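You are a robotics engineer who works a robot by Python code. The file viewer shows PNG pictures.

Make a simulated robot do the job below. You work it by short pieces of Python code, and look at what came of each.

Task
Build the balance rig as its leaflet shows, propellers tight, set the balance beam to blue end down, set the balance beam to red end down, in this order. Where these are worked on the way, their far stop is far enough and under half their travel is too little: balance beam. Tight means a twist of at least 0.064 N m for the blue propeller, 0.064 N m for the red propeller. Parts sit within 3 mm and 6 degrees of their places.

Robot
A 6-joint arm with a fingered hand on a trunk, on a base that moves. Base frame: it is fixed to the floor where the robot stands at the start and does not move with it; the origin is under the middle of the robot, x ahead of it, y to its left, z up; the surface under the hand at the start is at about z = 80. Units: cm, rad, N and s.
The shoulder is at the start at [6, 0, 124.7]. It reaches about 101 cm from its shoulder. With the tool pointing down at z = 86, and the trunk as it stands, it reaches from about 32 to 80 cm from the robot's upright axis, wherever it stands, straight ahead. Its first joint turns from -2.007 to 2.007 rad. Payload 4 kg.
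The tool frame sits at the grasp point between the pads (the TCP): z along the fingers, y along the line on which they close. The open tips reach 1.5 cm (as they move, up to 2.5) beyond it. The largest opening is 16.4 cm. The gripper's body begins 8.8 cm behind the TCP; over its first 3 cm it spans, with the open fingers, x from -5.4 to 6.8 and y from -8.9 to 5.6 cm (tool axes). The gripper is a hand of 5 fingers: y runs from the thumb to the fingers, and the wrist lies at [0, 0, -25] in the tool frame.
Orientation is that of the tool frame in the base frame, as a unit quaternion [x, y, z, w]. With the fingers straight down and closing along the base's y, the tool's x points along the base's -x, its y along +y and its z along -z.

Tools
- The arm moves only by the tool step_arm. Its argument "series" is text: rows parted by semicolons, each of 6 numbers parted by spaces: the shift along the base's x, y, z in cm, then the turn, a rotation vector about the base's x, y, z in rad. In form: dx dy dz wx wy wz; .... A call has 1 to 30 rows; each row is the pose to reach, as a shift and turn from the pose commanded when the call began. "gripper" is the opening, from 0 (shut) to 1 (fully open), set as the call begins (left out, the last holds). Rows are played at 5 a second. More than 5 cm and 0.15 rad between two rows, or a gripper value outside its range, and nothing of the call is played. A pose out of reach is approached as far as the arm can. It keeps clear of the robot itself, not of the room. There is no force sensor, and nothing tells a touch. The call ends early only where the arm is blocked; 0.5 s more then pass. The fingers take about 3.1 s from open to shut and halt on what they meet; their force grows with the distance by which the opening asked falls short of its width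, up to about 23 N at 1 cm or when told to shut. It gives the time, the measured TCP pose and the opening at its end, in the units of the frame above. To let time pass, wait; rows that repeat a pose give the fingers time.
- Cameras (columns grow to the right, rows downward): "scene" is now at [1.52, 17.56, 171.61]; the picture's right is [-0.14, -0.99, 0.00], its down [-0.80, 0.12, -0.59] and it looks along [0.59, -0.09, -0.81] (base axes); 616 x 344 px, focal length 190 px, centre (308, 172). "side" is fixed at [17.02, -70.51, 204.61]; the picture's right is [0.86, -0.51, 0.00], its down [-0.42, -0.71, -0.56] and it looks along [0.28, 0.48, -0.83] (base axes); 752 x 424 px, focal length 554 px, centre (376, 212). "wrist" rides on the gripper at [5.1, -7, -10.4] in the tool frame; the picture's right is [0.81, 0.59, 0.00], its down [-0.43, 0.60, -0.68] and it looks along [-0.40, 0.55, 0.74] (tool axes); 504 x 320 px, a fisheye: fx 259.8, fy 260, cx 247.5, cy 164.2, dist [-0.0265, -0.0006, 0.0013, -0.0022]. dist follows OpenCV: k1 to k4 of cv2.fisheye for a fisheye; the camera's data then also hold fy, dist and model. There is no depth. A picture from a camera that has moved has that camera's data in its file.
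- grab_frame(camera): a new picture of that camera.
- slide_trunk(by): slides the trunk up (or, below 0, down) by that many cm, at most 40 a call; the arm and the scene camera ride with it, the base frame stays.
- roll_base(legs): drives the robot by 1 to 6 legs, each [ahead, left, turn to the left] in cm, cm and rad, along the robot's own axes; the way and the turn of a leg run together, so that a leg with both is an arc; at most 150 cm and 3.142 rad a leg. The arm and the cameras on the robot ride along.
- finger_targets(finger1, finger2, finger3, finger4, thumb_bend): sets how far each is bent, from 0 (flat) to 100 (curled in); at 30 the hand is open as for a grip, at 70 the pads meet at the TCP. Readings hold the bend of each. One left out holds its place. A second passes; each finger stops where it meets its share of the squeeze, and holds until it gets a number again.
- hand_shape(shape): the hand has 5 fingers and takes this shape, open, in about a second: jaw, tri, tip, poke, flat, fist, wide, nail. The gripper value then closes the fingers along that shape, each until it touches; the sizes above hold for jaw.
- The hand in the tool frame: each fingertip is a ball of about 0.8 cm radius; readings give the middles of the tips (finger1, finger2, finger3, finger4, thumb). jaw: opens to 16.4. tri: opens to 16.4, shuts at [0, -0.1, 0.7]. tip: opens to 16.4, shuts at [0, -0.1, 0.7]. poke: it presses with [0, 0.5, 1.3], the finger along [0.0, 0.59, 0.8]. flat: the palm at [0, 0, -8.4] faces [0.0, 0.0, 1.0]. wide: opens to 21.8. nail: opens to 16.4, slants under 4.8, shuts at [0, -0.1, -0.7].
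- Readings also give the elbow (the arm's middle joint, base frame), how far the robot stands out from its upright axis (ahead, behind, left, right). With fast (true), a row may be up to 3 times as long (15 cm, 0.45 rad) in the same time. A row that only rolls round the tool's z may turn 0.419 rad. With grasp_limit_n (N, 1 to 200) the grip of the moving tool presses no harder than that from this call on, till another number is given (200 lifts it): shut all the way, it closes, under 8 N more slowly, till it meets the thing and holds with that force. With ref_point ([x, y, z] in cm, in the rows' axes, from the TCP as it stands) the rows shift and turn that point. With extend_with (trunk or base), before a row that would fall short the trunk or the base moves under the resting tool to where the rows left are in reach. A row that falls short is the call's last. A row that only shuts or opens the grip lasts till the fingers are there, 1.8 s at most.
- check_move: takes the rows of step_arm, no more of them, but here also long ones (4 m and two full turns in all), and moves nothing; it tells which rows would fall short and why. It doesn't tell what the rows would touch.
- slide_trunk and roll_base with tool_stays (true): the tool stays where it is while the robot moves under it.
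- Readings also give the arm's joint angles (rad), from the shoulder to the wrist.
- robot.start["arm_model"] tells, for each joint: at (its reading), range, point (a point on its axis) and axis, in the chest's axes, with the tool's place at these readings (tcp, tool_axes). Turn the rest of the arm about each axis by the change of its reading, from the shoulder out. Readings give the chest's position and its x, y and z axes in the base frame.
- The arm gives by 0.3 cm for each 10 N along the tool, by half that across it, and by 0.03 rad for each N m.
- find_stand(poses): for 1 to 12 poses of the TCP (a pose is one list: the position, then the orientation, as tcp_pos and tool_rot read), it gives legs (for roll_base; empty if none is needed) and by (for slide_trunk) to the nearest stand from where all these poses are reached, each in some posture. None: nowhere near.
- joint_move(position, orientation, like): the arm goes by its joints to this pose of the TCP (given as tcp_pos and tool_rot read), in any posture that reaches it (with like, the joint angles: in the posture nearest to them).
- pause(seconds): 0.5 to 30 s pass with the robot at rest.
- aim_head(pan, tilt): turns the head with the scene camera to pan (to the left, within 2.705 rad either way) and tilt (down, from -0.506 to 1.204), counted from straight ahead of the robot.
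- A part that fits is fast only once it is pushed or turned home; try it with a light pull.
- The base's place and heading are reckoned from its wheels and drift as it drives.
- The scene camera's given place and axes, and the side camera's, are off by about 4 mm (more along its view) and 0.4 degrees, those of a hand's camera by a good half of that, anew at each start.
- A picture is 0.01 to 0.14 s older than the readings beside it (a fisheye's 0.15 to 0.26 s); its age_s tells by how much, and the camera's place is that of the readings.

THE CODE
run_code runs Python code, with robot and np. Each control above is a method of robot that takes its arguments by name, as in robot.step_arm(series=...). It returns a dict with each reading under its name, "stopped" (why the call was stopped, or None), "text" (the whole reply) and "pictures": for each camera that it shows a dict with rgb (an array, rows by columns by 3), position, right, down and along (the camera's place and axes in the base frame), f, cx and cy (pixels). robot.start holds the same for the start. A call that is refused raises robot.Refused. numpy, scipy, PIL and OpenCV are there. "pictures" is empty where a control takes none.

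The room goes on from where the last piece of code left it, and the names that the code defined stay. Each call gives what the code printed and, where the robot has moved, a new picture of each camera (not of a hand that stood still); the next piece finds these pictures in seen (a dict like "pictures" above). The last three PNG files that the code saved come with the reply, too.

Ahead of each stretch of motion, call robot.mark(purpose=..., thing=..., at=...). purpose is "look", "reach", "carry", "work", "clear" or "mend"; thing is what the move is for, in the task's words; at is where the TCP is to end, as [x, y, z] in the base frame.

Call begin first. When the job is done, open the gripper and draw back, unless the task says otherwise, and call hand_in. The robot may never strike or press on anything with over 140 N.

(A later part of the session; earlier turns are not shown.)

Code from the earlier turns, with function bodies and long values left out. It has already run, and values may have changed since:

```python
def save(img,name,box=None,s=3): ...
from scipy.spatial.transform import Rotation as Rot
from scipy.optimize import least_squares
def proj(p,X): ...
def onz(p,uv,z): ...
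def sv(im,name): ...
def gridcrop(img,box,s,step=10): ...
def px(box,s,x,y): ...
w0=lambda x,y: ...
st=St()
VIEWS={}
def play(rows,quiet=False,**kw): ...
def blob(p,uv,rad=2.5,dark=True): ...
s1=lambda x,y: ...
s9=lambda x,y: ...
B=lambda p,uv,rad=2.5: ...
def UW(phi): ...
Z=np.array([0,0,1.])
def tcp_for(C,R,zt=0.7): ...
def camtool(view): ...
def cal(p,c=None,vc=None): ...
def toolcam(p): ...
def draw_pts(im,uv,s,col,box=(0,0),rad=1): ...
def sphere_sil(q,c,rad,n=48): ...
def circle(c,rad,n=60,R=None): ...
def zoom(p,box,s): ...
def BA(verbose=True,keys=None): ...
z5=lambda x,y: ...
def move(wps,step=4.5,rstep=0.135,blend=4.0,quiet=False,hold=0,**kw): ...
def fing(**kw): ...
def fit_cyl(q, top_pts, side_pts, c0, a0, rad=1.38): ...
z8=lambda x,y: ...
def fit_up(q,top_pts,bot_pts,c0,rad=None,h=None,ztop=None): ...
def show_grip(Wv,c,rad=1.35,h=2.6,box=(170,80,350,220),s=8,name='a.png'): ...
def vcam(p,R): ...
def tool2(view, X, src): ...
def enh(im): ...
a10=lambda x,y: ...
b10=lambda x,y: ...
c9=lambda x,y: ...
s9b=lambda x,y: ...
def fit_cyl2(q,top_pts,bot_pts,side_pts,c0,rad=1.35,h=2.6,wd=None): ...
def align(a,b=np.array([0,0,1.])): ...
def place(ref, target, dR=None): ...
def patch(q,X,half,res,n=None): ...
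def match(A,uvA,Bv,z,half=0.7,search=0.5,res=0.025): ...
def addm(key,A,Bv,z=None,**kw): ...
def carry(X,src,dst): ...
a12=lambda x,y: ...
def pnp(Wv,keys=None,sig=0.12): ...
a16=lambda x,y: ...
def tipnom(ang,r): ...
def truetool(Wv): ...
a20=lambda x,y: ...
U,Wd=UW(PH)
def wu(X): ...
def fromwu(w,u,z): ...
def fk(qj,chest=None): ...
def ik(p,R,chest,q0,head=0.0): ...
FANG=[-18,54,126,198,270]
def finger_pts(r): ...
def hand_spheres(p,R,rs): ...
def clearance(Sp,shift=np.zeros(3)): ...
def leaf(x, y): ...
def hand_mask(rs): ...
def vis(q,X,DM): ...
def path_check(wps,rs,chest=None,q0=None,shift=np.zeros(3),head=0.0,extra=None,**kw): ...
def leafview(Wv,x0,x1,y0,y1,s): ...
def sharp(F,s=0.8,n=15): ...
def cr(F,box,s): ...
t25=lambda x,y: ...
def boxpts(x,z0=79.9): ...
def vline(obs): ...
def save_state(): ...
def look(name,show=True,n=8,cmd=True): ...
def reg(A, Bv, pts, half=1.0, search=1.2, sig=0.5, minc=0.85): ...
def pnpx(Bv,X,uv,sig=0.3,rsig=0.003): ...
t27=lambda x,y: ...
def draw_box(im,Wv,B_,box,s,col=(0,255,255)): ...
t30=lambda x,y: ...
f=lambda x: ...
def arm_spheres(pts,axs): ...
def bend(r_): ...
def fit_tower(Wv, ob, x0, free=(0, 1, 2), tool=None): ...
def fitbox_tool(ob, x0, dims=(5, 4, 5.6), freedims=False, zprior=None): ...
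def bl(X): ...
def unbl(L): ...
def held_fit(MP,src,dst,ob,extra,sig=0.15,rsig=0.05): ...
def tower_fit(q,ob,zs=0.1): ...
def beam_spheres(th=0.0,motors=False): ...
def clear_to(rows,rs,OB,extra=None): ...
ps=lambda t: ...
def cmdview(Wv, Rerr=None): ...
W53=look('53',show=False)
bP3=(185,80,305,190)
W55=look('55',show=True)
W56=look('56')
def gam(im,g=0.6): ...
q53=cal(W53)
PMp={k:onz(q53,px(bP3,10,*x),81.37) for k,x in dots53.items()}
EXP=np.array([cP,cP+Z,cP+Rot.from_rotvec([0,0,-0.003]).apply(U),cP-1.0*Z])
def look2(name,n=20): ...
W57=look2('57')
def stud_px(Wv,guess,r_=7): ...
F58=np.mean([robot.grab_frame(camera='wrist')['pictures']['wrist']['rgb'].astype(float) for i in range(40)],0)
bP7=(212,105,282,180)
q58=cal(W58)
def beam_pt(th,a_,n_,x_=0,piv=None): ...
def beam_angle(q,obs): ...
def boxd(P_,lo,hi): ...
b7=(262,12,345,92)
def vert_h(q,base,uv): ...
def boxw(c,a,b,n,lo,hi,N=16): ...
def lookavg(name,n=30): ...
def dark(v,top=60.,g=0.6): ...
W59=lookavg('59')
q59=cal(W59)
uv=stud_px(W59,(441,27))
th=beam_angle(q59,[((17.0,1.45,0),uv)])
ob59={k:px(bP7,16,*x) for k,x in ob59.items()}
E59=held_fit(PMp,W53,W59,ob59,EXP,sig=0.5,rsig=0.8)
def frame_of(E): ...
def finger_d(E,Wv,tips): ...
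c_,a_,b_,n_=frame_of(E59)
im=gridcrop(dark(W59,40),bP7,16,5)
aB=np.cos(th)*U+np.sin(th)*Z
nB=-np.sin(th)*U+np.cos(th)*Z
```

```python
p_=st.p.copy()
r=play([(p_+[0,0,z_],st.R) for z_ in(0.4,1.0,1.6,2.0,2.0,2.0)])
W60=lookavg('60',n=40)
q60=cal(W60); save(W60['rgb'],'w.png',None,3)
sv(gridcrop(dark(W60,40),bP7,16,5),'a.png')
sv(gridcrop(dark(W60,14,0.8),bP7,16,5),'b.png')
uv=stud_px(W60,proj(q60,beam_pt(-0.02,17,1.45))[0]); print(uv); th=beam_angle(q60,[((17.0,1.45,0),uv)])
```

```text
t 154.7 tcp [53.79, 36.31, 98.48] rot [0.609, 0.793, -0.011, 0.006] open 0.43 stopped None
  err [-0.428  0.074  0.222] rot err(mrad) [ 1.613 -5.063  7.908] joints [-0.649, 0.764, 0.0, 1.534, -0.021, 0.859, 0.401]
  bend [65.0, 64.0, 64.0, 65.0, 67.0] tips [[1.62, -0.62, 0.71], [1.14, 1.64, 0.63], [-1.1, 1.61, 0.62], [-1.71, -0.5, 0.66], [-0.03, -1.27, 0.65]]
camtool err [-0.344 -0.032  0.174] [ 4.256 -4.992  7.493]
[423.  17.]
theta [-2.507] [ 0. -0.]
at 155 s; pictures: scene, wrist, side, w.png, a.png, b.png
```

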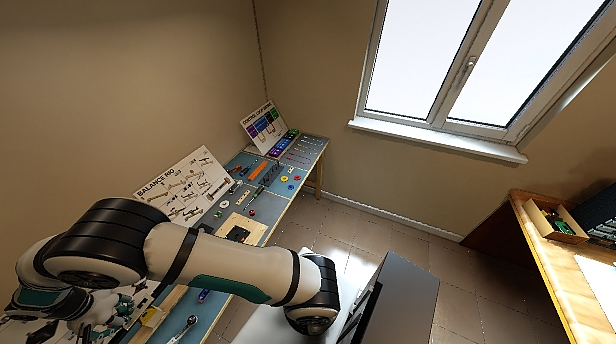

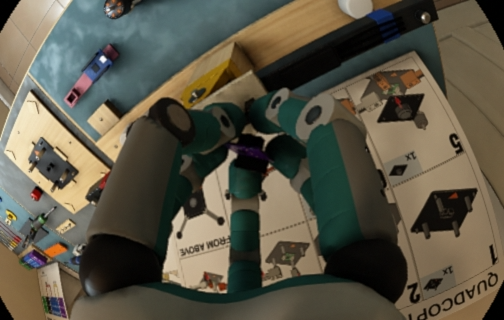

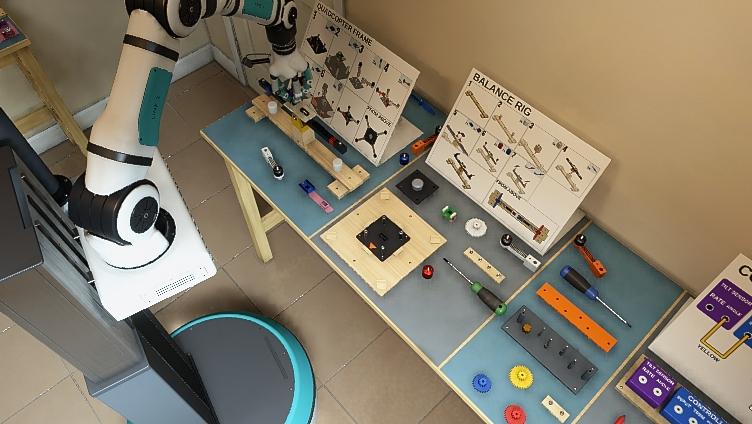

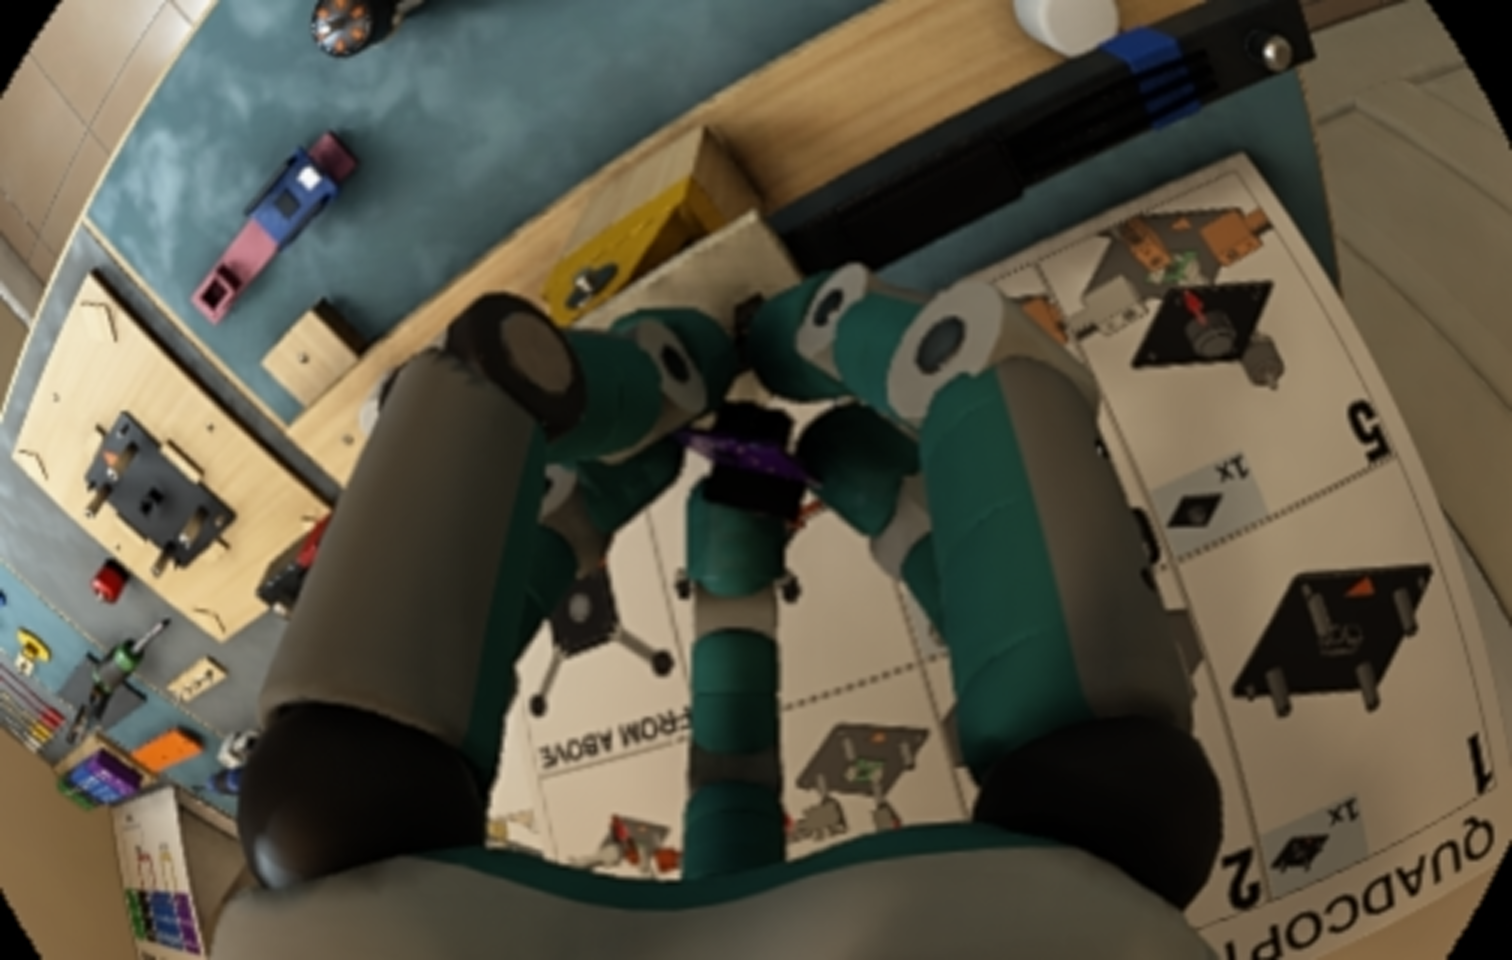

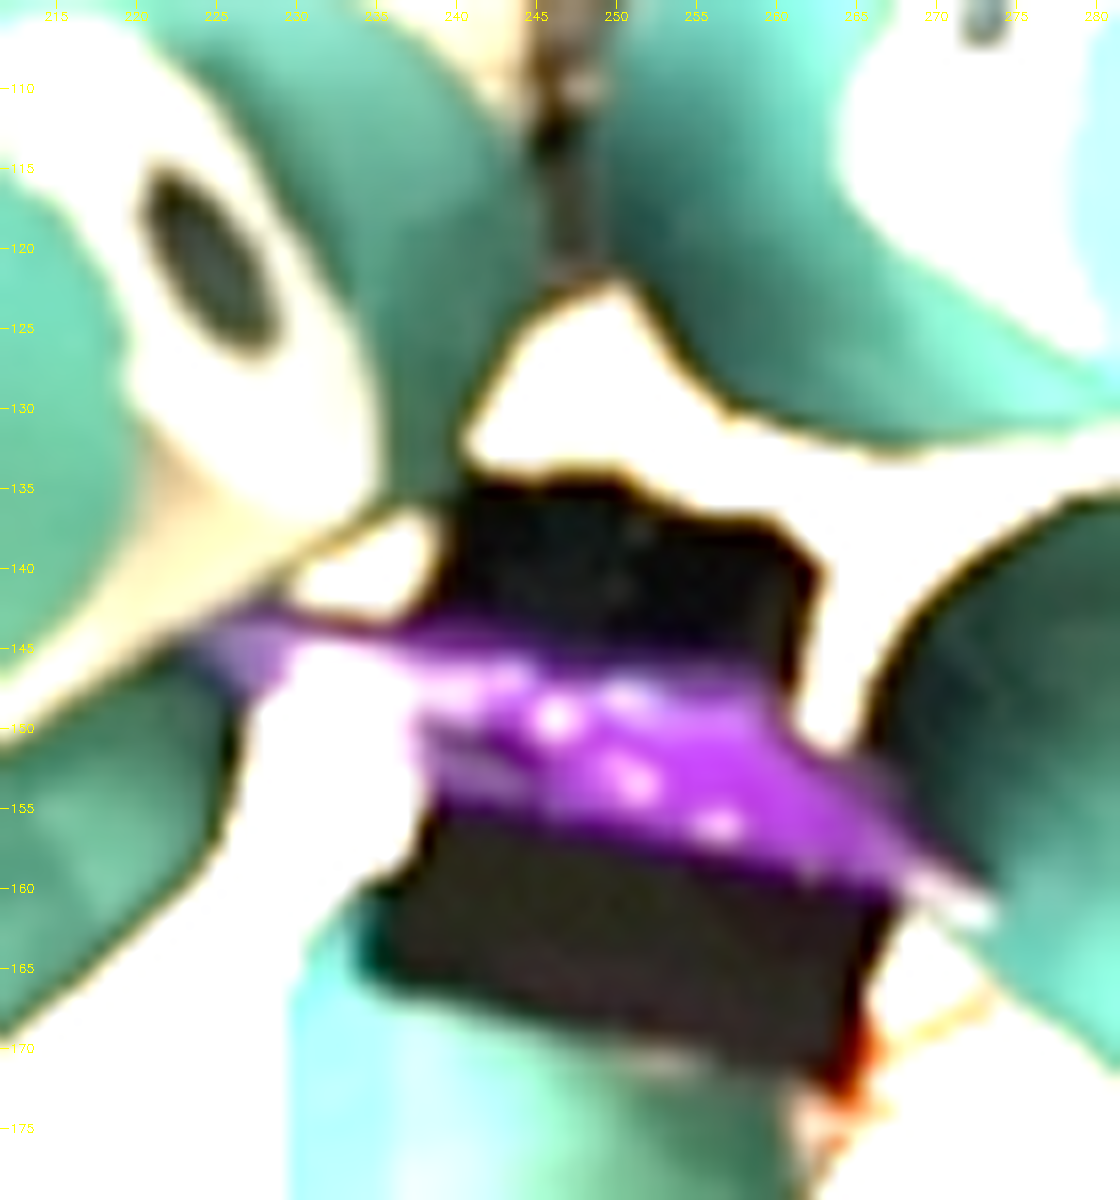

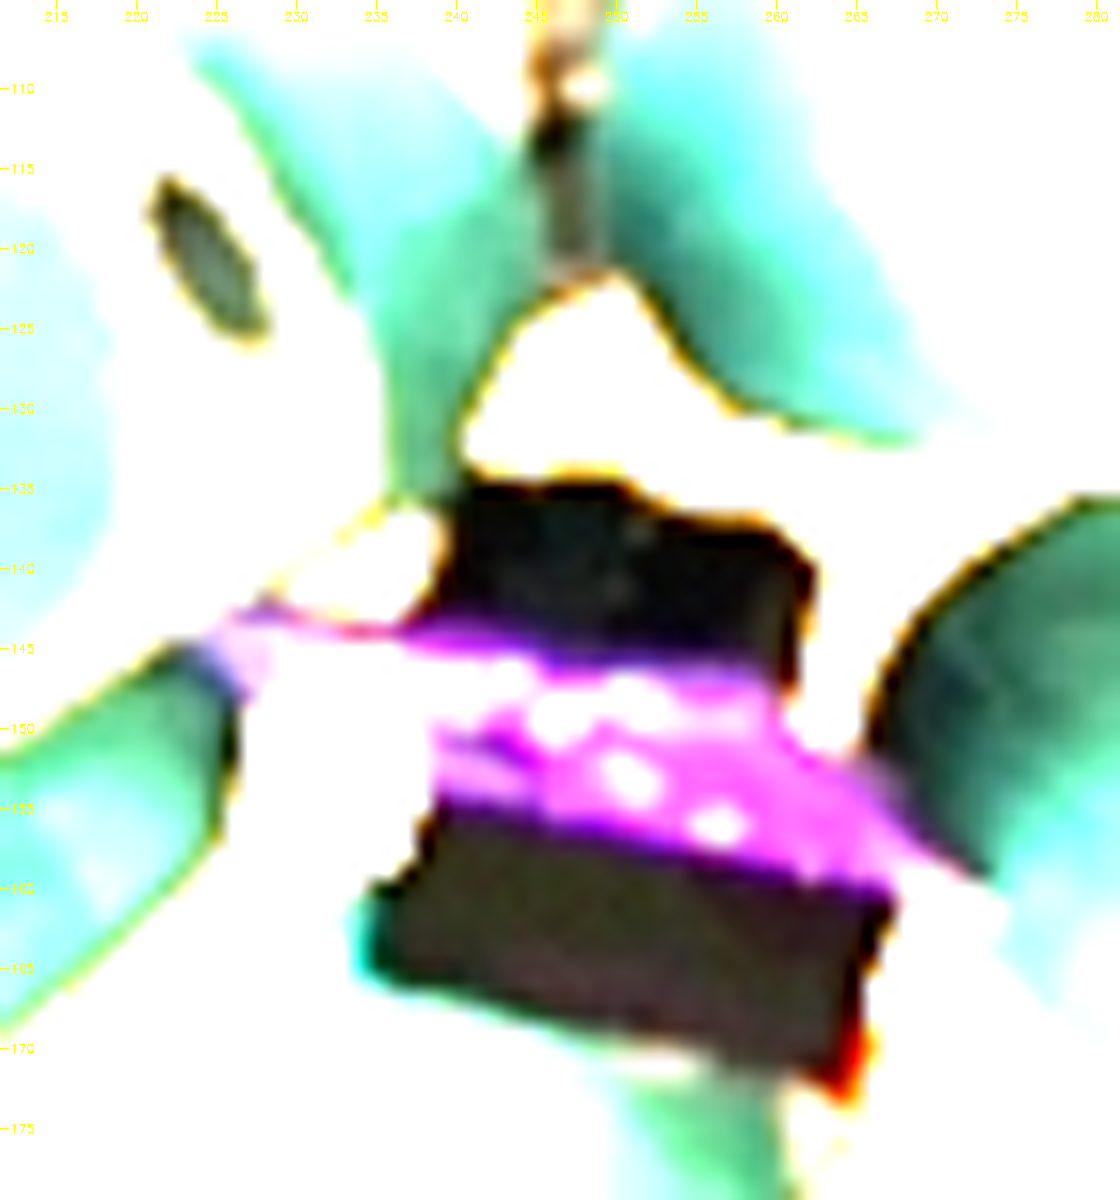

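```python
c0_,a0_,b0_,n0_=frame_of(EXP); LM={k:np.array([(X-c0_)@a0_,(X-c0_)@b0_,(X-c0_)@n0_]) for k,X in PMp.items()}
print({k:np.round(v,2) for k,v in LM.items()})
sv(gridcrop(gam(W60['rgb'],0.5),(218,122,280,178),18,5),'a.png')
sock=VIEWS['7']['wrist']; q7=cal(sock)
pts7={'out1':(452,120),'out2':(1078,657),'out3':(783,1022),'out4':(140,520),'in1':(487,258),'in2':(955,665),'in3':(765,880),'in4':(278,505),'n1':(447,642),'n2':(617,782)}
for z_ in(86.95,):
    X={k:onz(q7,px(b7,14,*v),z_) for k,v in pts7.items()}
    D=lambda a,b:round(float(np.linalg.norm(X[a]-X[b])),2)
    print('outer',D('out1','out2'),D('out3','out4'),D('out1','out4'),D('out2','out3'),'inner',D('in1','in2'),D('in3','in4'),D('in1','in4'),D('in2','in3'),'notch',D('n1','n2'))
```

```text
{'chip': array([-0.21, -0.17,  0.02]), 'd1': array([ 0.32, -0.62,  0.02]), 'd2': array([0.28, 0.01, 0.02]), 'd3': array([0.42, 0.33, 0.02]), 'd4': array([-0.34,  0.26,  0.02]), 'd5': array([-0.31, -0.52,  0.02]), 'd6': array([ 0.4 , -0.22,  0.02]), 'd7': array([-0.87, -0.25,  0.02]), 'd8': array([-0.72, -0.13,  0.02]), 'd9': array([0.72, 0.57, 0.02]), 'bl': array([1.14, 0.91, 0.02]), 'hdr': array([-1.01,  0.95,  0.67]), 'hdrb': array([-0.91,  0.68,  0.  ]), 'hdrb2': array([0.92, 0.69, 0.  ]), 'fr': array([-1.2 , -0.99,  0.  ]), 'fl': array([ 1.19, -0.97,  0.  ]), 'hdr2': array([0.94, 0.94, 0.67]), 'hdrf': array([-0.91,  0.68,  0.67]), 'hdrf2': array([0.92, 0.69, 0.67]), 'hdrt2': array([0.92, 0.96, 0.67]), 'hdrt': array([-0.91,  0.95,  0.67])}
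outer 1.85 1.84 1.08 1.09 inner 1.39 1.38 0.69 0.66 notch 0.49
at 155 s; pictures: a.png
```

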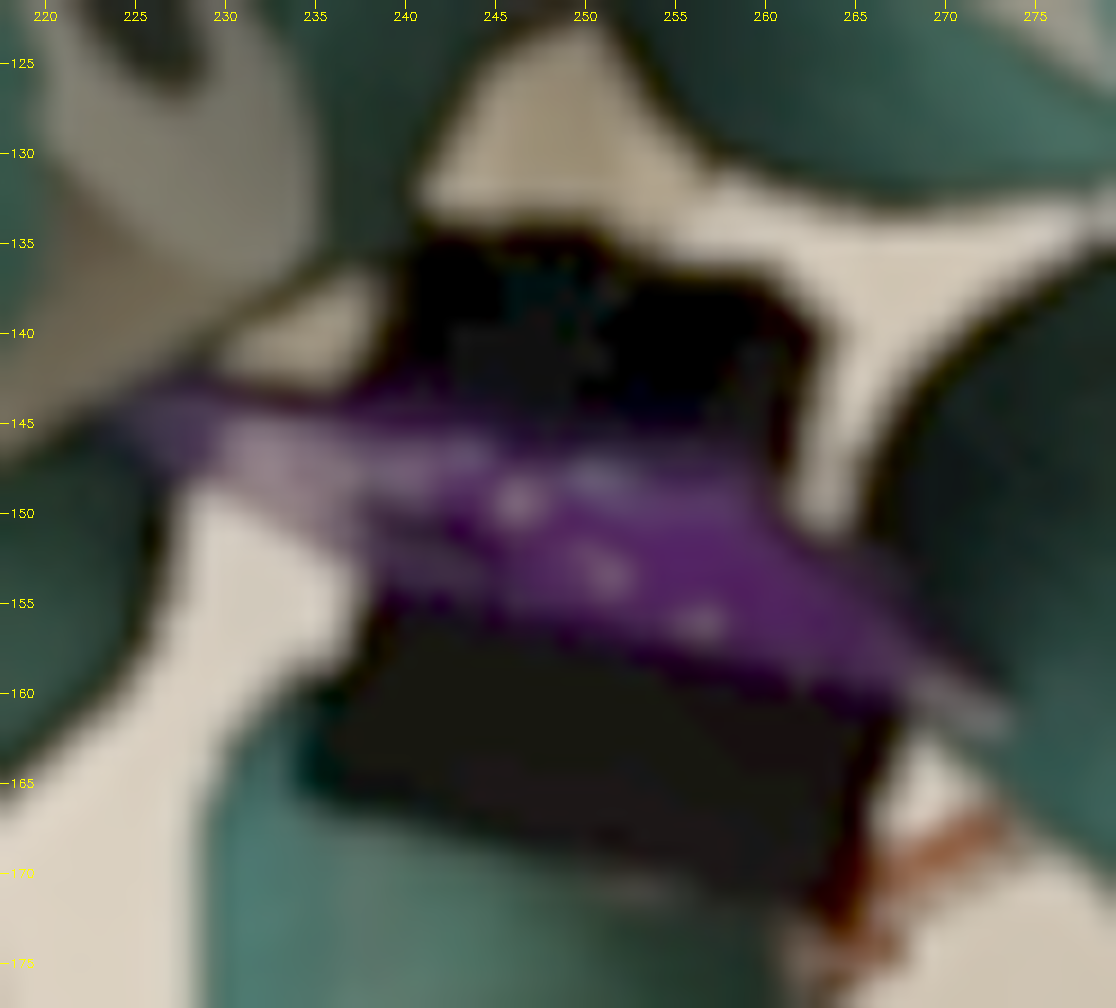

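```python
bP9=(218,122,280,178)
obs=[(LM['fl'],(745,470),1),(LM['hdrb'],(385,598),1),(LM['hdrb2'],(885,712),1),(LM['hdrf'],(300,785),1),(LM['hdrt2'],(838,925),1),(LM['chip'],(425,535),1),(LM['d1'],(517,497),0.3),(LM['d3'],(703,622),1),(LM['d2'],(608,575),0.5)]
def fit60(x):
    Rb=Rot.from_rotvec(x[3:6]); A=Rb.apply(np.array([a_,b_,n_])); c=c_+[0,0,2.0]+x[:3]
    Lx=[o[0] for o in obs]+[[-x[6],-x[7],-x[8]],[x[6],-x[7],-x[8]],[x[6],x[7],-x[8]]]
    uv=[px(bP9,18,*o[1]) for o in obs]+[px(bP9,18,*u_) for u_ in[(412,222),(775,275),(835,335)]]
    w_=np.array([o[2] for o in obs]+[1,1,1])[:,None]
    return np.r_[((proj(q60,c+np.array(Lx)@A)-np.array(uv))*w_/0.4).ravel(),x[:3]/0.25,(x[6:]-[0.63,0.27,0.95])/[0.1,0.05,0.15]]
s_=least_squares(fit60,np.r_[np.zeros(6),0.63,0.27,0.95],loss='soft_l1'); print(s_.x,np.round(s_.fun*0.4,1))
A=Rot.from_rotvec(s_.x[3:6]).apply(np.array([a_,b_,n_])); c60=c_+[0,0,2.0]+s_.x[:3]
E60=np.array([c60,c60+A[2],c60+A[0]]); print(wu(c60),wu(A)); finger_d(E60,W60,st.last['fingertips'])
```

```text
[ 0.018 -0.032 -0.061  0.015 -0.028  0.017  0.636  0.228  0.911] [-0.1  0.2 -0.6 -0.1 -0.1 -1.1  0.2  0.3  0.4  0.3  0.6 -0.5  0.1 -0.2
 -0.9  0.1 -0.2 -0.   0.1  0.   0.1 -0.2  0.   0.3  0.  -0.1 -0.1  0.
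 -0.3 -0.1]
[60.892 24.063 98.226] [[ 0.281  0.837  0.47 ]
 [ 0.924 -0.103 -0.369]
 [ 0.26  -0.538  0.802]]
f1 [ 0.72 -0.82 -1.68] pcb 1.23 hdr 2.25 plug 0.84
f2 [ 1.08  1.3  -0.83] pcb 0.57 hdr 0.84 plug 1.05
f3 [-0.74  1.58  0.44] pcb 0.75 hdr 0.63 plug 1.39
f4 [-1.92 -0.26  0.28] pcb 0.78 hdr 1.37 plug 1.33
th [-0.8  -1.21 -0.84] pcb 0.68 hdr 2.07 plug 0.89
at 155 s; pictures: none, as the robot has not moved
```

```python
ims=[]
for Wv in (W56,W57,W60):
    q=cal(Wv); X=fromwu(50.6,0.15,81.0); pa,_,_=patch(q,X,2.0,0.008); ims.append(pa)
pa,_,_=patch(cal(W55),X,2.0,0.008); ims.append(pa)
sv(np.vstack([np.hstack(ims[:2]),np.hstack(ims[2:])]).astype(np.uint8),'a.png')
sv(np.hstack([zoom(W56,(70,82,100,112),20),zoom(W60,(58,82,88,112),20)]),'b.png')
```

```text
at 155 s; pictures: a.png, b.png
```

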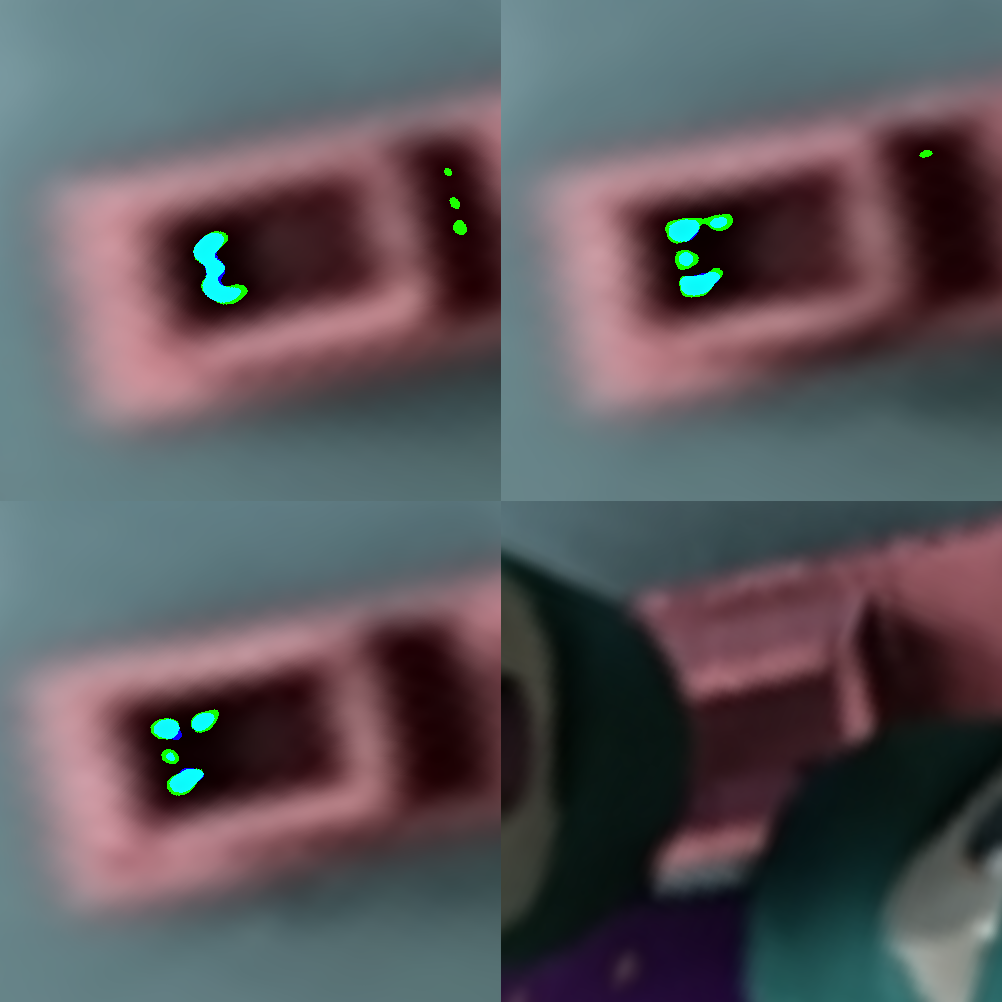

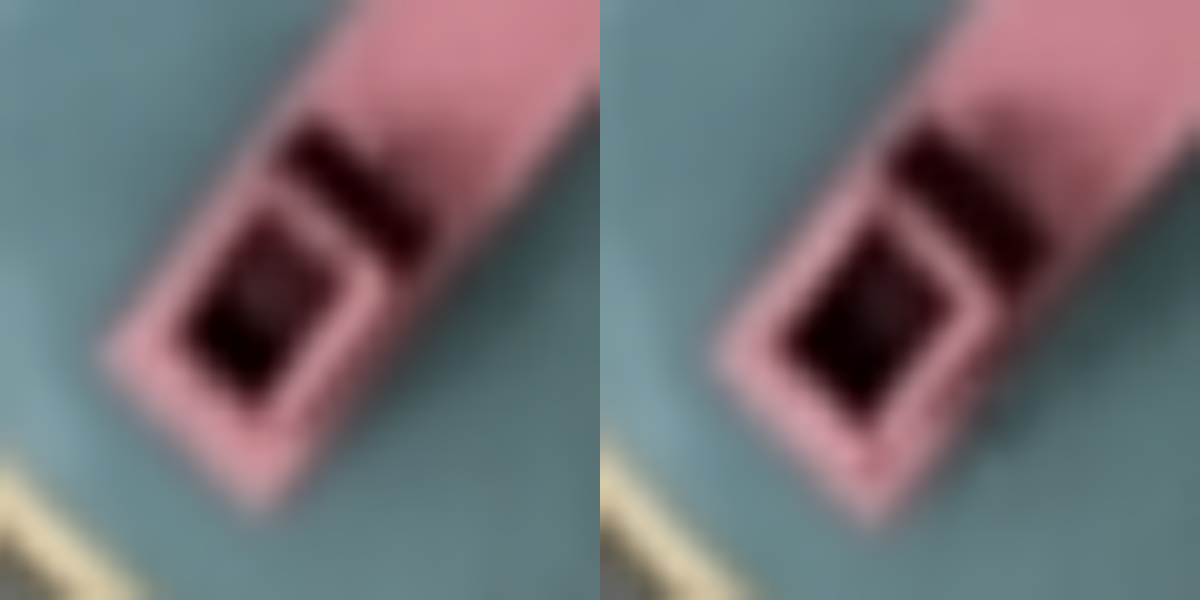

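```python
q60=cal(W60); t60,R60=truetool(W60)
for nm,uv,z_ in [('deck low corner',w0(757,211),93.85-0.19),('foot corner',w0(692,178),88.0)]: print(nm,wu(onz(q60,uv,z_)))
th=np.radians(-2.5)
aB=np.cos(th)*U+np.sin(th)*Z; nB=-np.sin(th)*U+np.cos(th)*Z; MO=beam_pt(th,2.94,2.88); AB=np.array([aB,Wd,nB])
# board in the tool frame
Ab=R60.inv().apply(A); cb=R60.inv().apply(c60-t60)
LOW=np.array([-0.635,0.25,-0.91])
BOX={'deck':([-7.6,-2.05,-1.23],[1.8,2.05,-0.83]),'sock':([-.92,-.54,-.83],[.92,.54,0]),'long':([-6.6,-.54,-.83],[-3.7,.54,0]),'bar':([-20,-.85,-3.7],[15,.85,-1.35])}
def finger_balls(r,ang):
    fp=np.array(finger_pts(r)); d=np.array([np.cos(np.radians(ang)),np.sin(np.radians(ang))]); fp[3,2]=0.85; fp[3,1]=0.66; L=[]
    for i in range(3):
        for t_ in np.linspace(0,1,6):
            x=fp[i]*(1-t_)+fp[i+1]*t_; L.append([*(d*x[0]),x[1],x[2]])
    return np.array(L)
def pose_for(al,be,low,yaw=0):
    # board axes in the socket frame: left end up by al, front edge up by be
    M=(Rot.from_rotvec([0,0,yaw])*Rot.from_rotvec([be,0,0]).inv()*Rot.from_rotvec([0,-al,0])).as_matrix().T   # rows: a,b,n in socket coordinates
    Aw=M@AB; Rt=Rot.from_matrix(Aw.T@Ab); cw=MO+np.array(low)@AB-LOW@Aw
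    return cw-Rt.apply(cb),Rt,Aw
def fclear(p,R,rs):
    out=[]
    for r_,ang in zip(rs,FANG):
        Bs=finger_balls(r_,ang); L=(p+R.apply(Bs[:,:3])-MO)@AB.T
        d={k:(boxd(L,*v)-Bs[:,3]).min() for k,v in BOX.items()}; k=min(d,key=d.get); out.append(f'{k}:{d[k]:.2f}')
    return out
print(np.linalg.det(AB),np.linalg.det(Ab))
M=A@AB.T; print('now al',np.degrees(np.arcsin(M[0,2])),'be',np.degrees(np.arcsin(-M[1,2])),'yaw',np.degrees(np.arctan2(M[0,1],M[0,0])))
for al,be in [(30,22),(22,20),(15,20),(22,10),(15,12),(8,15),(8,8)]:
    p,R,Aw=pose_for(np.radians(al),np.radians(be),[-0.42,0.22,0.0]); M=Aw@AB.T
    print(al,be,np.round(M[:,2],2),'tilt of hand',np.degrees(np.arccos(-R.apply(Z)[2])).round(0),fclear(p,R,[3.0,2.0,1.95,1.78,1.3]),'open',fclear(p,R,[3.0,2.3,2.3,2.3,1.9]))
```

```text
deck low corner [58.631 25.777 93.66 ]
foot corner [58.686 23.532 88.   ]
-1.0 -1.0
now al 30.403936340838616 be 21.89231350421931 yaw 19.028313239261752
30 22 [ 0.46 -0.37  0.8 ] tilt of hand 4.0 ['deck:0.51', 'sock:0.22', 'deck:0.48', 'sock:0.47', 'sock:-0.03'] open ['deck:0.51', 'deck:0.41', 'deck:0.48', 'long:0.35', 'sock:0.49']
22 20 [ 0.35 -0.34  0.87] tilt of hand 12.0 ['deck:0.12', 'sock:0.11', 'deck:0.63', 'sock:0.51', 'sock:-0.04'] open ['deck:0.12', 'deck:0.23', 'deck:0.67', 'long:0.56', 'deck:0.47']
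15 20 [ 0.24 -0.34  0.91] tilt of hand 18.0 ['deck:-0.18', 'sock:0.03', 'sock:0.68', 'sock:0.55', 'sock:-0.04'] open ['deck:-0.18', 'deck:0.02', 'deck:0.75', 'long:0.78', 'sock:0.48']
22 10 [ 0.37 -0.17  0.91] tilt of hand 16.0 ['deck:-0.12', 'sock:0.13', 'sock:0.67', 'sock:0.47', 'sock:-0.10'] open ['deck:-0.12', 'sock:0.37', 'sock:0.98', 'long:0.51', 'deck:0.12']
15 12 [ 0.25 -0.21  0.94] tilt of hand 21.0 ['deck:-0.36', 'sock:0.04', 'sock:0.70', 'sock:0.53', 'sock:-0.09'] open ['deck:-0.36', 'deck:0.20', 'deck:1.01', 'long:0.75', 'deck:0.22']
8 15 [ 0.13 -0.26  0.96] tilt of hand 26.0 ['deck:-0.58', 'deck:-0.03', 'sock:0.73', 'sock:0.59', 'sock:-0.07'] open ['deck:-0.58', 'deck:-0.09', 'deck:0.98', 'long:1.01', 'deck:0.37']
8 8 [ 0.14 -0.14  0.98] tilt of hand 29.0 ['deck:-0.60', 'sock:-0.01', 'sock:0.76', 'sock:0.55', 'sock:-0.11'] open ['deck:-0.60', 'deck:0.06', 'sock:1.08', 'long:0.98', 'deck:0.12']
at 155 s; pictures: none, as the robot has not moved
```

```python
pT,RT_,Aw=pose_for(np.radians(20),np.radians(10),[-0.38,0.20,1.0])
print(wu(pT),wu(st.p),np.degrees((RT_*st.R.inv()).as_rotvec()))
for z_ in(1.0,0.1,-0.2):
    p,R,_=pose_for(np.radians(20),np.radians(10),[-0.38,0.20,z_]); print(z_,fclear(p,R,[5.7,2.0,1.95,1.78,1.3]),fclear(p,R,[5.7,2.4,2.4,2.4,2.0]))
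dRt=RT_*R60.inv(); pc=pT-(t60-st.p); Rc=dRt*st.R
path_check([(pc,Rc)],[5.7,2,2,2,1.3])
r=fing(finger1=46)
r=move([(pc,Rc)],step=1.0,rstep=0.07,hold=2)
W61=lookavg('61',n=40); save(W61['rgb'],'w.png',None,3)
bPA=(205,95,295,180); sv(gridcrop(gam(W61['rgb'],0.5),bPA,13,5),'a.png')
```

```text
[60.483 24.148 97.03 ] [60.605 24.077 98.258] [-10.352 -13.58    9.905]
1.0 ['bar:1.41', 'sock:0.81', 'sock:1.42', 'sock:1.19', 'sock:0.59'] ['bar:1.41', 'sock:1.03', 'sock:1.76', 'long:1.30', 'sock:0.95']
0.1 ['bar:1.05', 'sock:0.15', 'sock:0.72', 'sock:0.51', 'sock:-0.05'] ['bar:1.05', 'sock:0.48', 'sock:1.12', 'long:0.60', 'deck:0.21']
-0.2 ['bar:1.01', 'sock:0.03', 'sock:0.54', 'sock:0.35', 'sock:-0.12'] ['bar:1.01', 'deck:0.21', 'deck:0.85', 'long:0.43', 'deck:-0.09']
4 rows; ik ok True hand {'wall': 34.5, 'table': 13.9, 'quad': 14.0, 'rig': 37.4} arm {'wall': 35.5, 'table': 36.4, 'quad': 24.9, 'rig': 46.1} 
  q end [-0.767  0.774  0.     1.599 -0.443  0.778  0.671] qmin [-0.767  0.772  0.     1.528 -0.443  0.778  0.445] qmax [-0.667  0.776  0.     1.599 -0.091  0.851  0.671]
t 156.0 tcp [53.8, 36.31, 98.47] rot [0.609, 0.793, -0.011, 0.006] open 2.11 stopped None
  err [-0.418  0.074  0.212] rot err(mrad) [ 1.613 -5.063  7.908] joints [-0.649, 0.764, 0.0, 1.534, -0.021, 0.859, 0.401]
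  bend [55.0, 64.0, 64.0, 65.0, 67.0] tips [[3.59, -1.17, 0.76], [1.14, 1.64, 0.63], [-1.1, 1.61, 0.62], [-1.71, -0.5, 0.66], [-0.03, -1.27, 0.65]]
t 157.7 tcp [53.63, 36.18, 97.04] rot [0.538, 0.829, -0.016, 0.152] open 3.94 stopped None
  err [-0.454 -0.1    0.01 ] rot err(mrad) [-2.038  4.596  3.772] joints [-0.77, 0.761, 0.0, 1.614, -0.442, 0.773, 0.67]
  bend [46.0, 64.0, 64.0, 65.0, 66.0] tips [[5.4, -1.69, 0.65], [1.23, 1.71, 0.6], [-1.1, 1.61, 0.62], [-1.68, -0.58, 0.68], [-0.03, -1.27, 0.65]]
camtool err [-0.37  -0.001  0.147] [1.099 3.354 3.81 ]
at 158 s; pictures: scene, wrist, side, w.png, a.png
```

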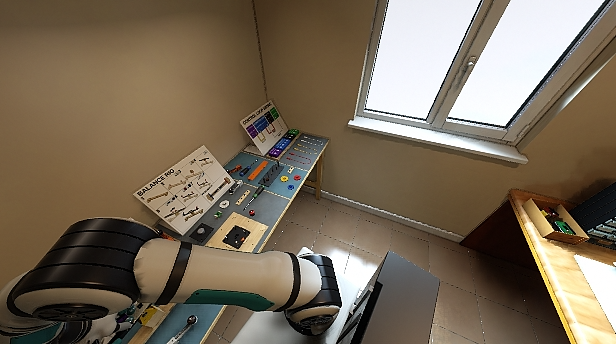

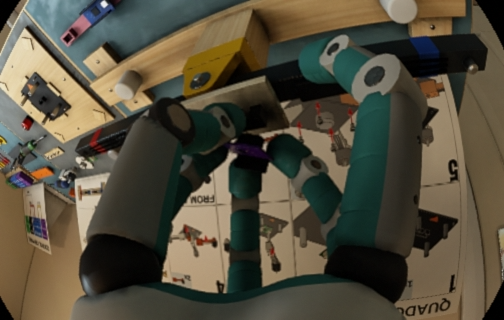

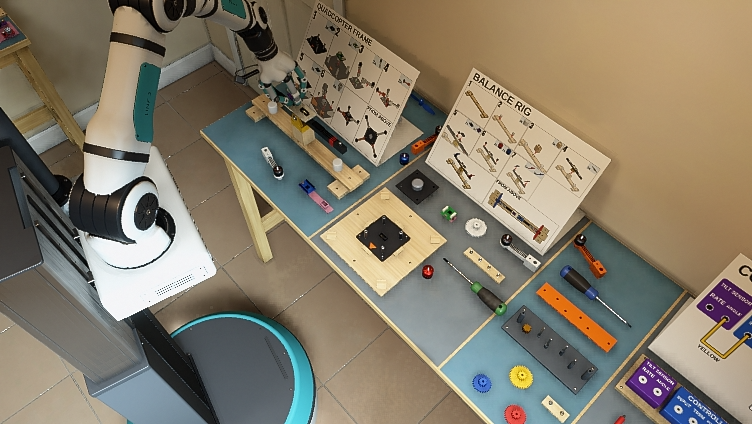

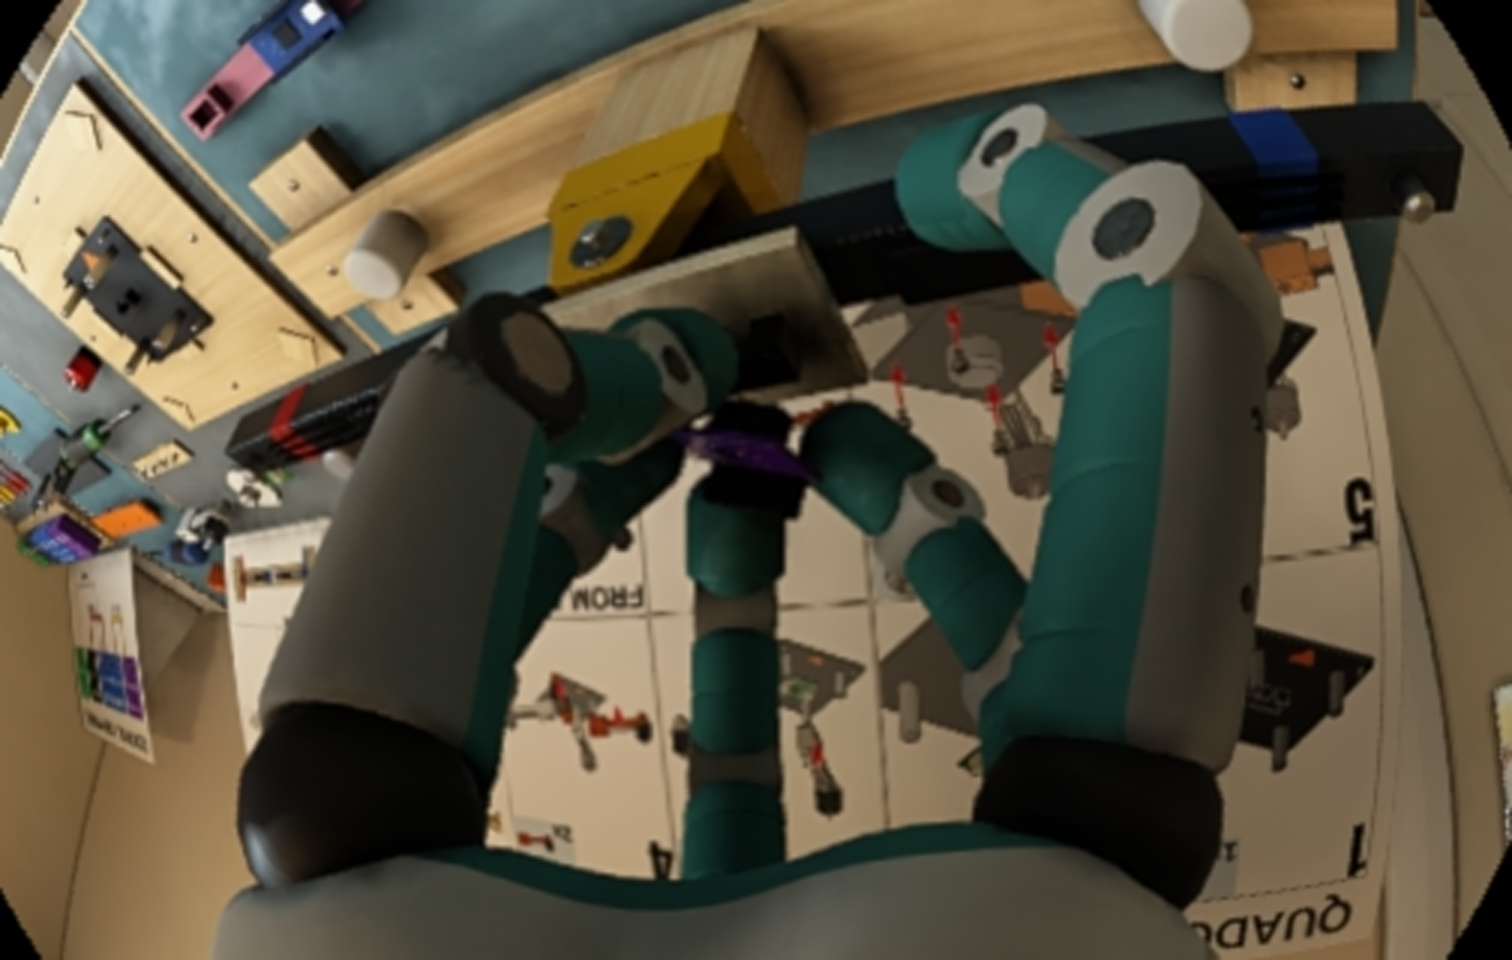

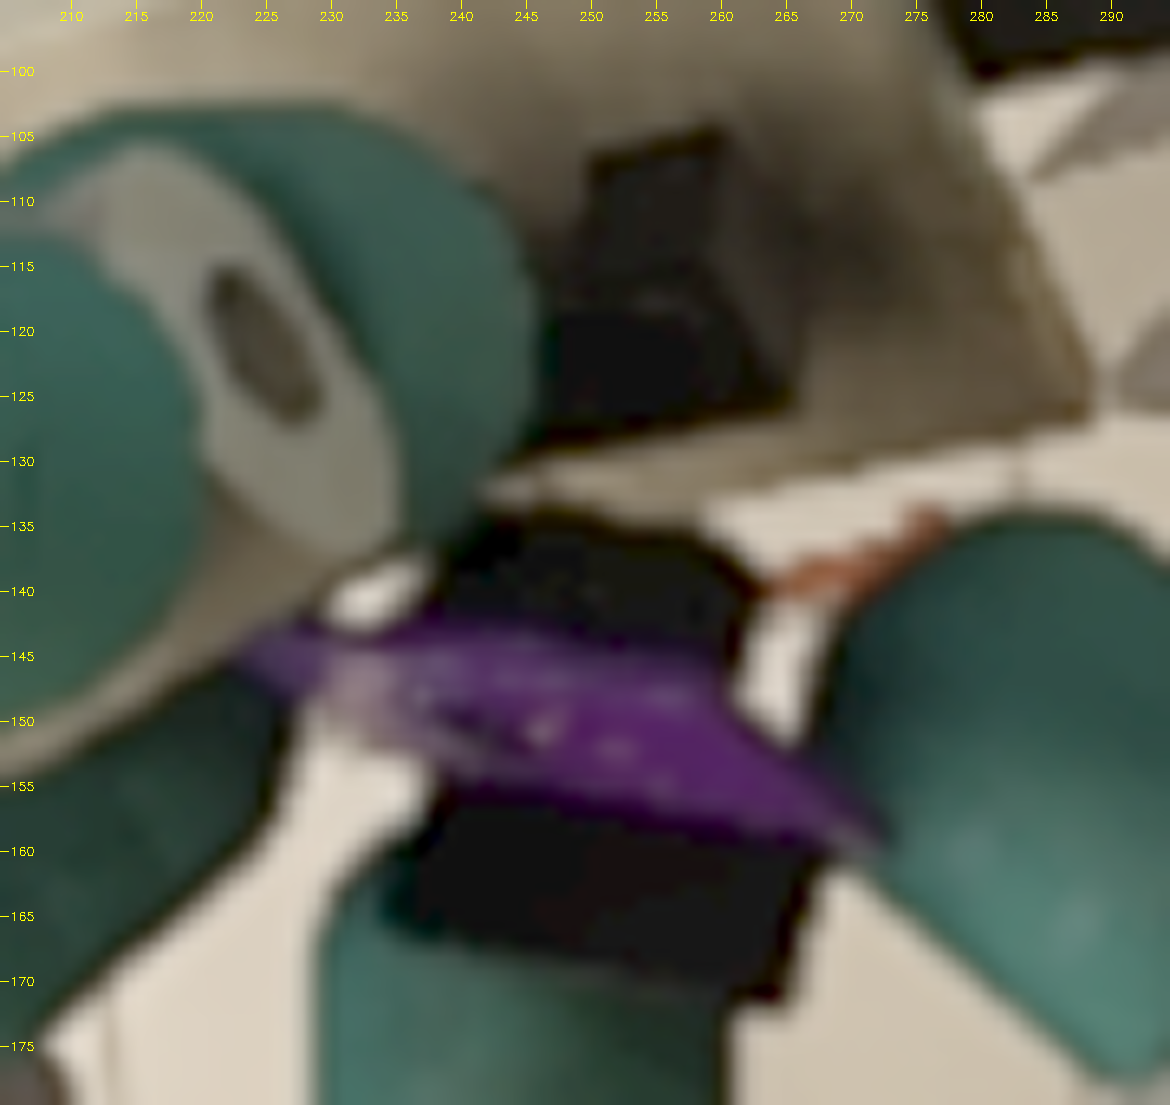

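```python
bPB=(175,0,300,135); sv(gridcrop(gam(W61['rgb'],0.55),bPB,9,5),'b.png')
def fit_board(Wv,obs,box,s,A0,c0,psig=0.15):
    q=cal(Wv)
    def f(x):
        A_=Rot.from_rotvec(x[3:6]).apply(A0); Lx=np.array([o[0] for o in obs]); uv=np.array([px(box,s,*o[1]) for o in obs]); w_=np.array([o[2] for o in obs])[:,None]
        return np.r_[((proj(q,c0+x[:3]+Lx@A_)-uv)*w_/0.4).ravel(),x[:3]/psig,x[3:]/0.5]
    s_=least_squares(f,np.zeros(6),loss='soft_l1'); print('board',s_.x,np.round(s_.fun[:-6]*0.4,1))
    return c0+s_.x[:3],Rot.from_rotvec(s_.x[3:6]).apply(A0)
t61,R61=truetool(W61)
PL=[0.636,0.235,0.91]
obs=[(LM['fl'],(715,680),1),(LM['hdrb'],(440,790),1),(LM['hdrb2'],(812,857),1),(LM['hdrf'],(378,925),1),(LM['hdrt2'],(787,1012),1),(LM['chip'],(482,728),0.7),(LM['bl'],(880,850),0.5),([PL[0],-PL[1],-PL[2]],(705,535),1),([PL[0],PL[1],-PL[2]],(760,585),1)]
c61,A61=fit_board(W61,obs,bPA,13,R61.apply(Ab),t61+R61.apply(cb))
finger_d(np.array([c61,c61+A61[2],c61+A61[0]]),W61,st.last['fingertips'])
```

```text
board [-0.037 -0.001  0.016 -0.057  0.003 -0.002] [-0.2 -0.  -0.8 -0.2 -0.4 -1.5  0.6  0.3  0.1 -0.1 -0.1  0.2 -0.3  0.7
  1.1  0.1  0.2  0.1]
f1 [ 3.64 -2.34 -3.85] pcb 4.63 hdr 5.6 plug 4.58
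f2 [ 1.25  1.37 -0.77] pcb 0.64 hdr 0.9 plug 1.19
f3 [-0.74  1.63  0.41] pcb 0.77 hdr 0.68 plug 1.42
f4 [-1.96 -0.26  0.11] pcb 0.77 hdr 1.4 plug 1.31
th [-0.78 -1.15 -0.9 ] pcb 0.7 hdr 2.04 plug 0.83
at 158 s; pictures: b.png
```

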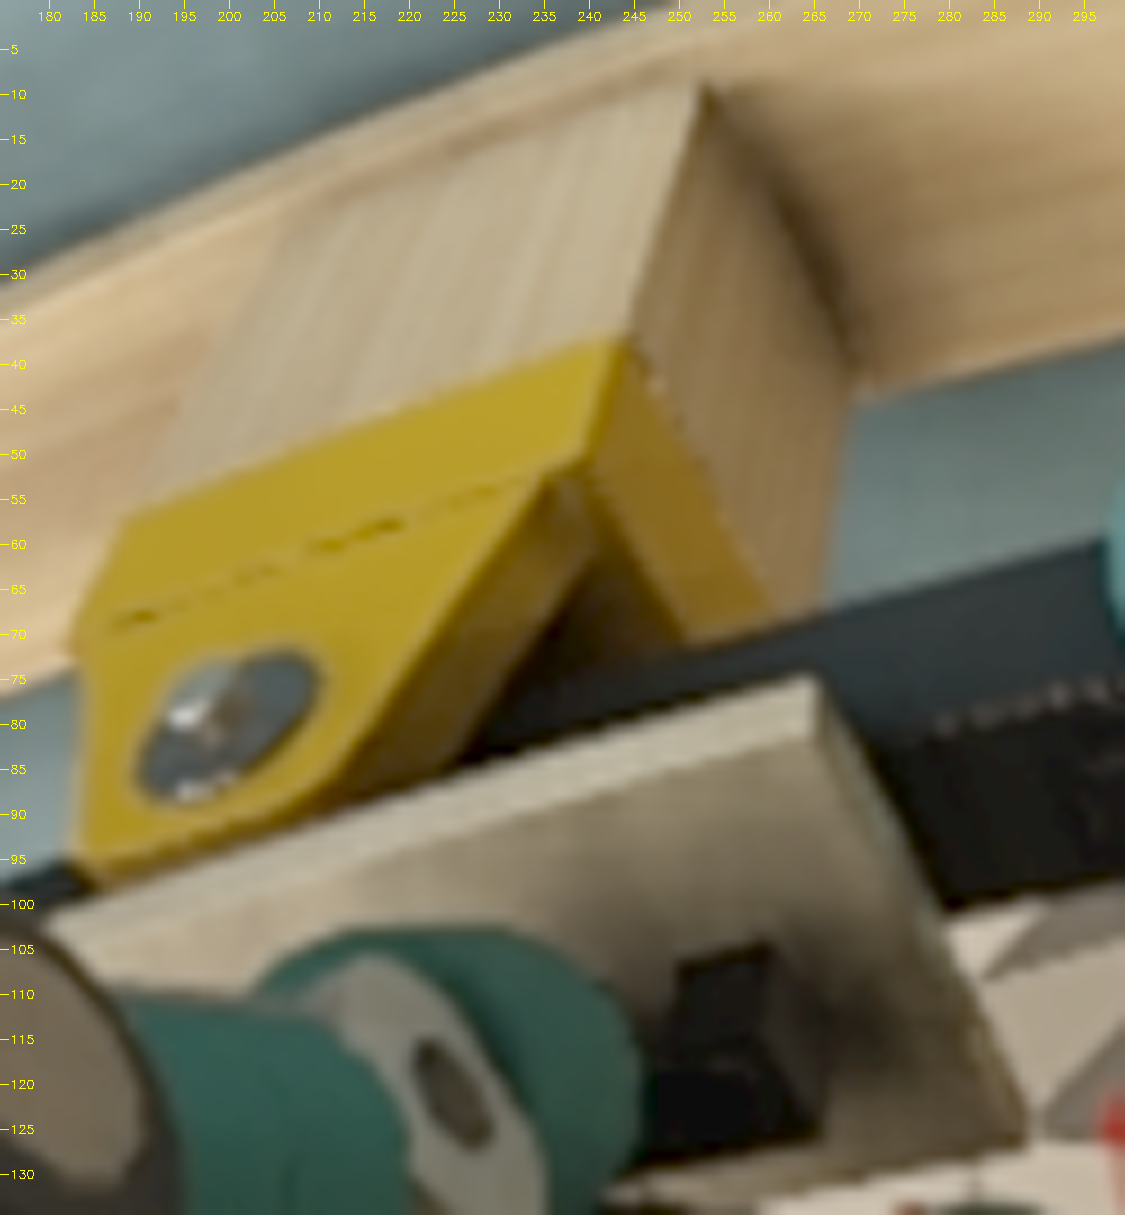

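```python
def rig_pts(x,static,moving):
    # x: pivot w,u,z, small rotation (3), beam angle
    piv=fromwu(*x[:3]); Rr=Rot.from_rotvec(x[3:6]); th=x[6]
    As=Rr.apply(np.array([U,Wd,Z])); Am=Rr.apply(np.array([np.cos(th)*U+np.sin(th)*Z,Wd,-np.sin(th)*U+np.cos(th)*Z]))
    return piv+np.array(static).reshape(-1,3)@As, piv+np.array(moving).reshape(-1,3)@Am, Am
def fit_rig(Wv,so,mo,x0,psig=0.15,rsig=0.006):
    q=cal(Wv); uv=np.array([o[1] for o in so+mo]); w_=np.array([o[2] for o in so+mo])[:,None]
    def f(x):
        S_,M_,_=rig_pts(x,[o[0] for o in so],[o[0] for o in mo])
        return np.r_[((proj(q,np.vstack([S_,M_]))-uv)*w_/0.5).ravel(),(x[:3]-x0[:3])/psig,x[3:6]/rsig,(x[6]-x0[6])/0.5]
    s_=least_squares(f,x0,loss='soft_l1'); print('rig',s_.x[:6],np.degrees(s_.x[6]).round(1),np.round(s_.fun[:-7]*0.5,1)); return s_.x
P_=lambda x,y:px(bPB,9,x,y); Q_=lambda x,y:px(bPA,13,x,y)
so=[([2.5,-2,-9.8],P_(703,78),1),([2.5,-2,-4.2],P_(622,335),1),([2.5,-2,-2.35],P_(584,462),1),([-2.5,-2,-4.2],P_(122,518),1),([-2.5,-2,-2.35],P_(66,645),1),([2.5,2,-9.8],P_(858,385),0.5)]
mo=[([4.7,-2.05,1.65],P_(815,675),0.5),([4.7,-2.05,2.05],P_(815,735),0.5),([4.7,2.05,2.05],P_(1028,1146),0.5),([3.85,-.535,2.05],Q_(722,124),1),([3.85,.535,2.88],Q_(797,408),1),([3.19,-.535,2.05],Q_(588,157),1),([17,0,1.45],w0(1417,207),0.5)]
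x61=fit_rig(W61,so,mo,np.r_[60.66,21.08,92.2,0,0,0,np.radians(-2.5)])
def in_socket(x,c,A_,L,a0=2.935):
    _,M_,Am=rig_pts(x,[[0,0,0]],[[a0,0,2.88]]); return (c+np.array(L)@A_-M_[0])@Am.T
CORN=[[-PL[0],PL[1],-PL[2]],[-PL[0],-PL[1],-PL[2]],[PL[0],PL[1],-PL[2]],[PL[0],-PL[1],-PL[2]]]
print(in_socket(x61,c61,A61,CORN)); Am=rig_pts(x61,[[0,0,0]],[[0,0,0]])[2]; print(np.round(A61@Am.T,3))
im=gridcrop(gam(W61['rgb'],0.5),bPA,13,5); q61=cal(W61); MO61=rig_pts(x61,[[0,0,0]],[[2.935,0,2.88]])[1][0]
draw_pts(im,proj(q61,boxw(MO61,*Am,[-.915,-.535,-.83],[.915,.535,0])),13,(0,255,0),bPA,1)
for lo,hi,col in [([-1.19,-.98,-.16],[1.19,.98,0],(255,255,0)),([-.92,.68,0],[.92,.95,.67],(0,255,255)),([-PL[0],-PL[1],-PL[2]],[PL[0],PL[1],-.16],(255,0,0))]:
    draw_pts(im,proj(q61,boxw(c61,*A61,lo,hi)),13,col,bPA,1)
sv(im,'a.png')
```

```text
rig [60.671 21.016 92.264 -0.    -0.001  0.002] -1.4 [ 0.1 -0.1 -0.2  0.3 -0.1 -0.8  0.5  0.3 -0.4 -0.2 -0.1 -0.2 -0.3  0.8
 -0.6 -0.2 -0.1  1.1  0.2 -0.3  0.4  0.4  0.1 -0.3 -0.3  0.2]
[[-0.25   0.09   0.922]
 [-0.24  -0.371  1.013]
 [ 0.973  0.184  1.257]
 [ 0.983 -0.277  1.349]]
[[ 0.962  0.074  0.264]
 [-0.022  0.981 -0.195]
 [-0.273  0.181  0.945]]
at 158 s; pictures: a.png
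```

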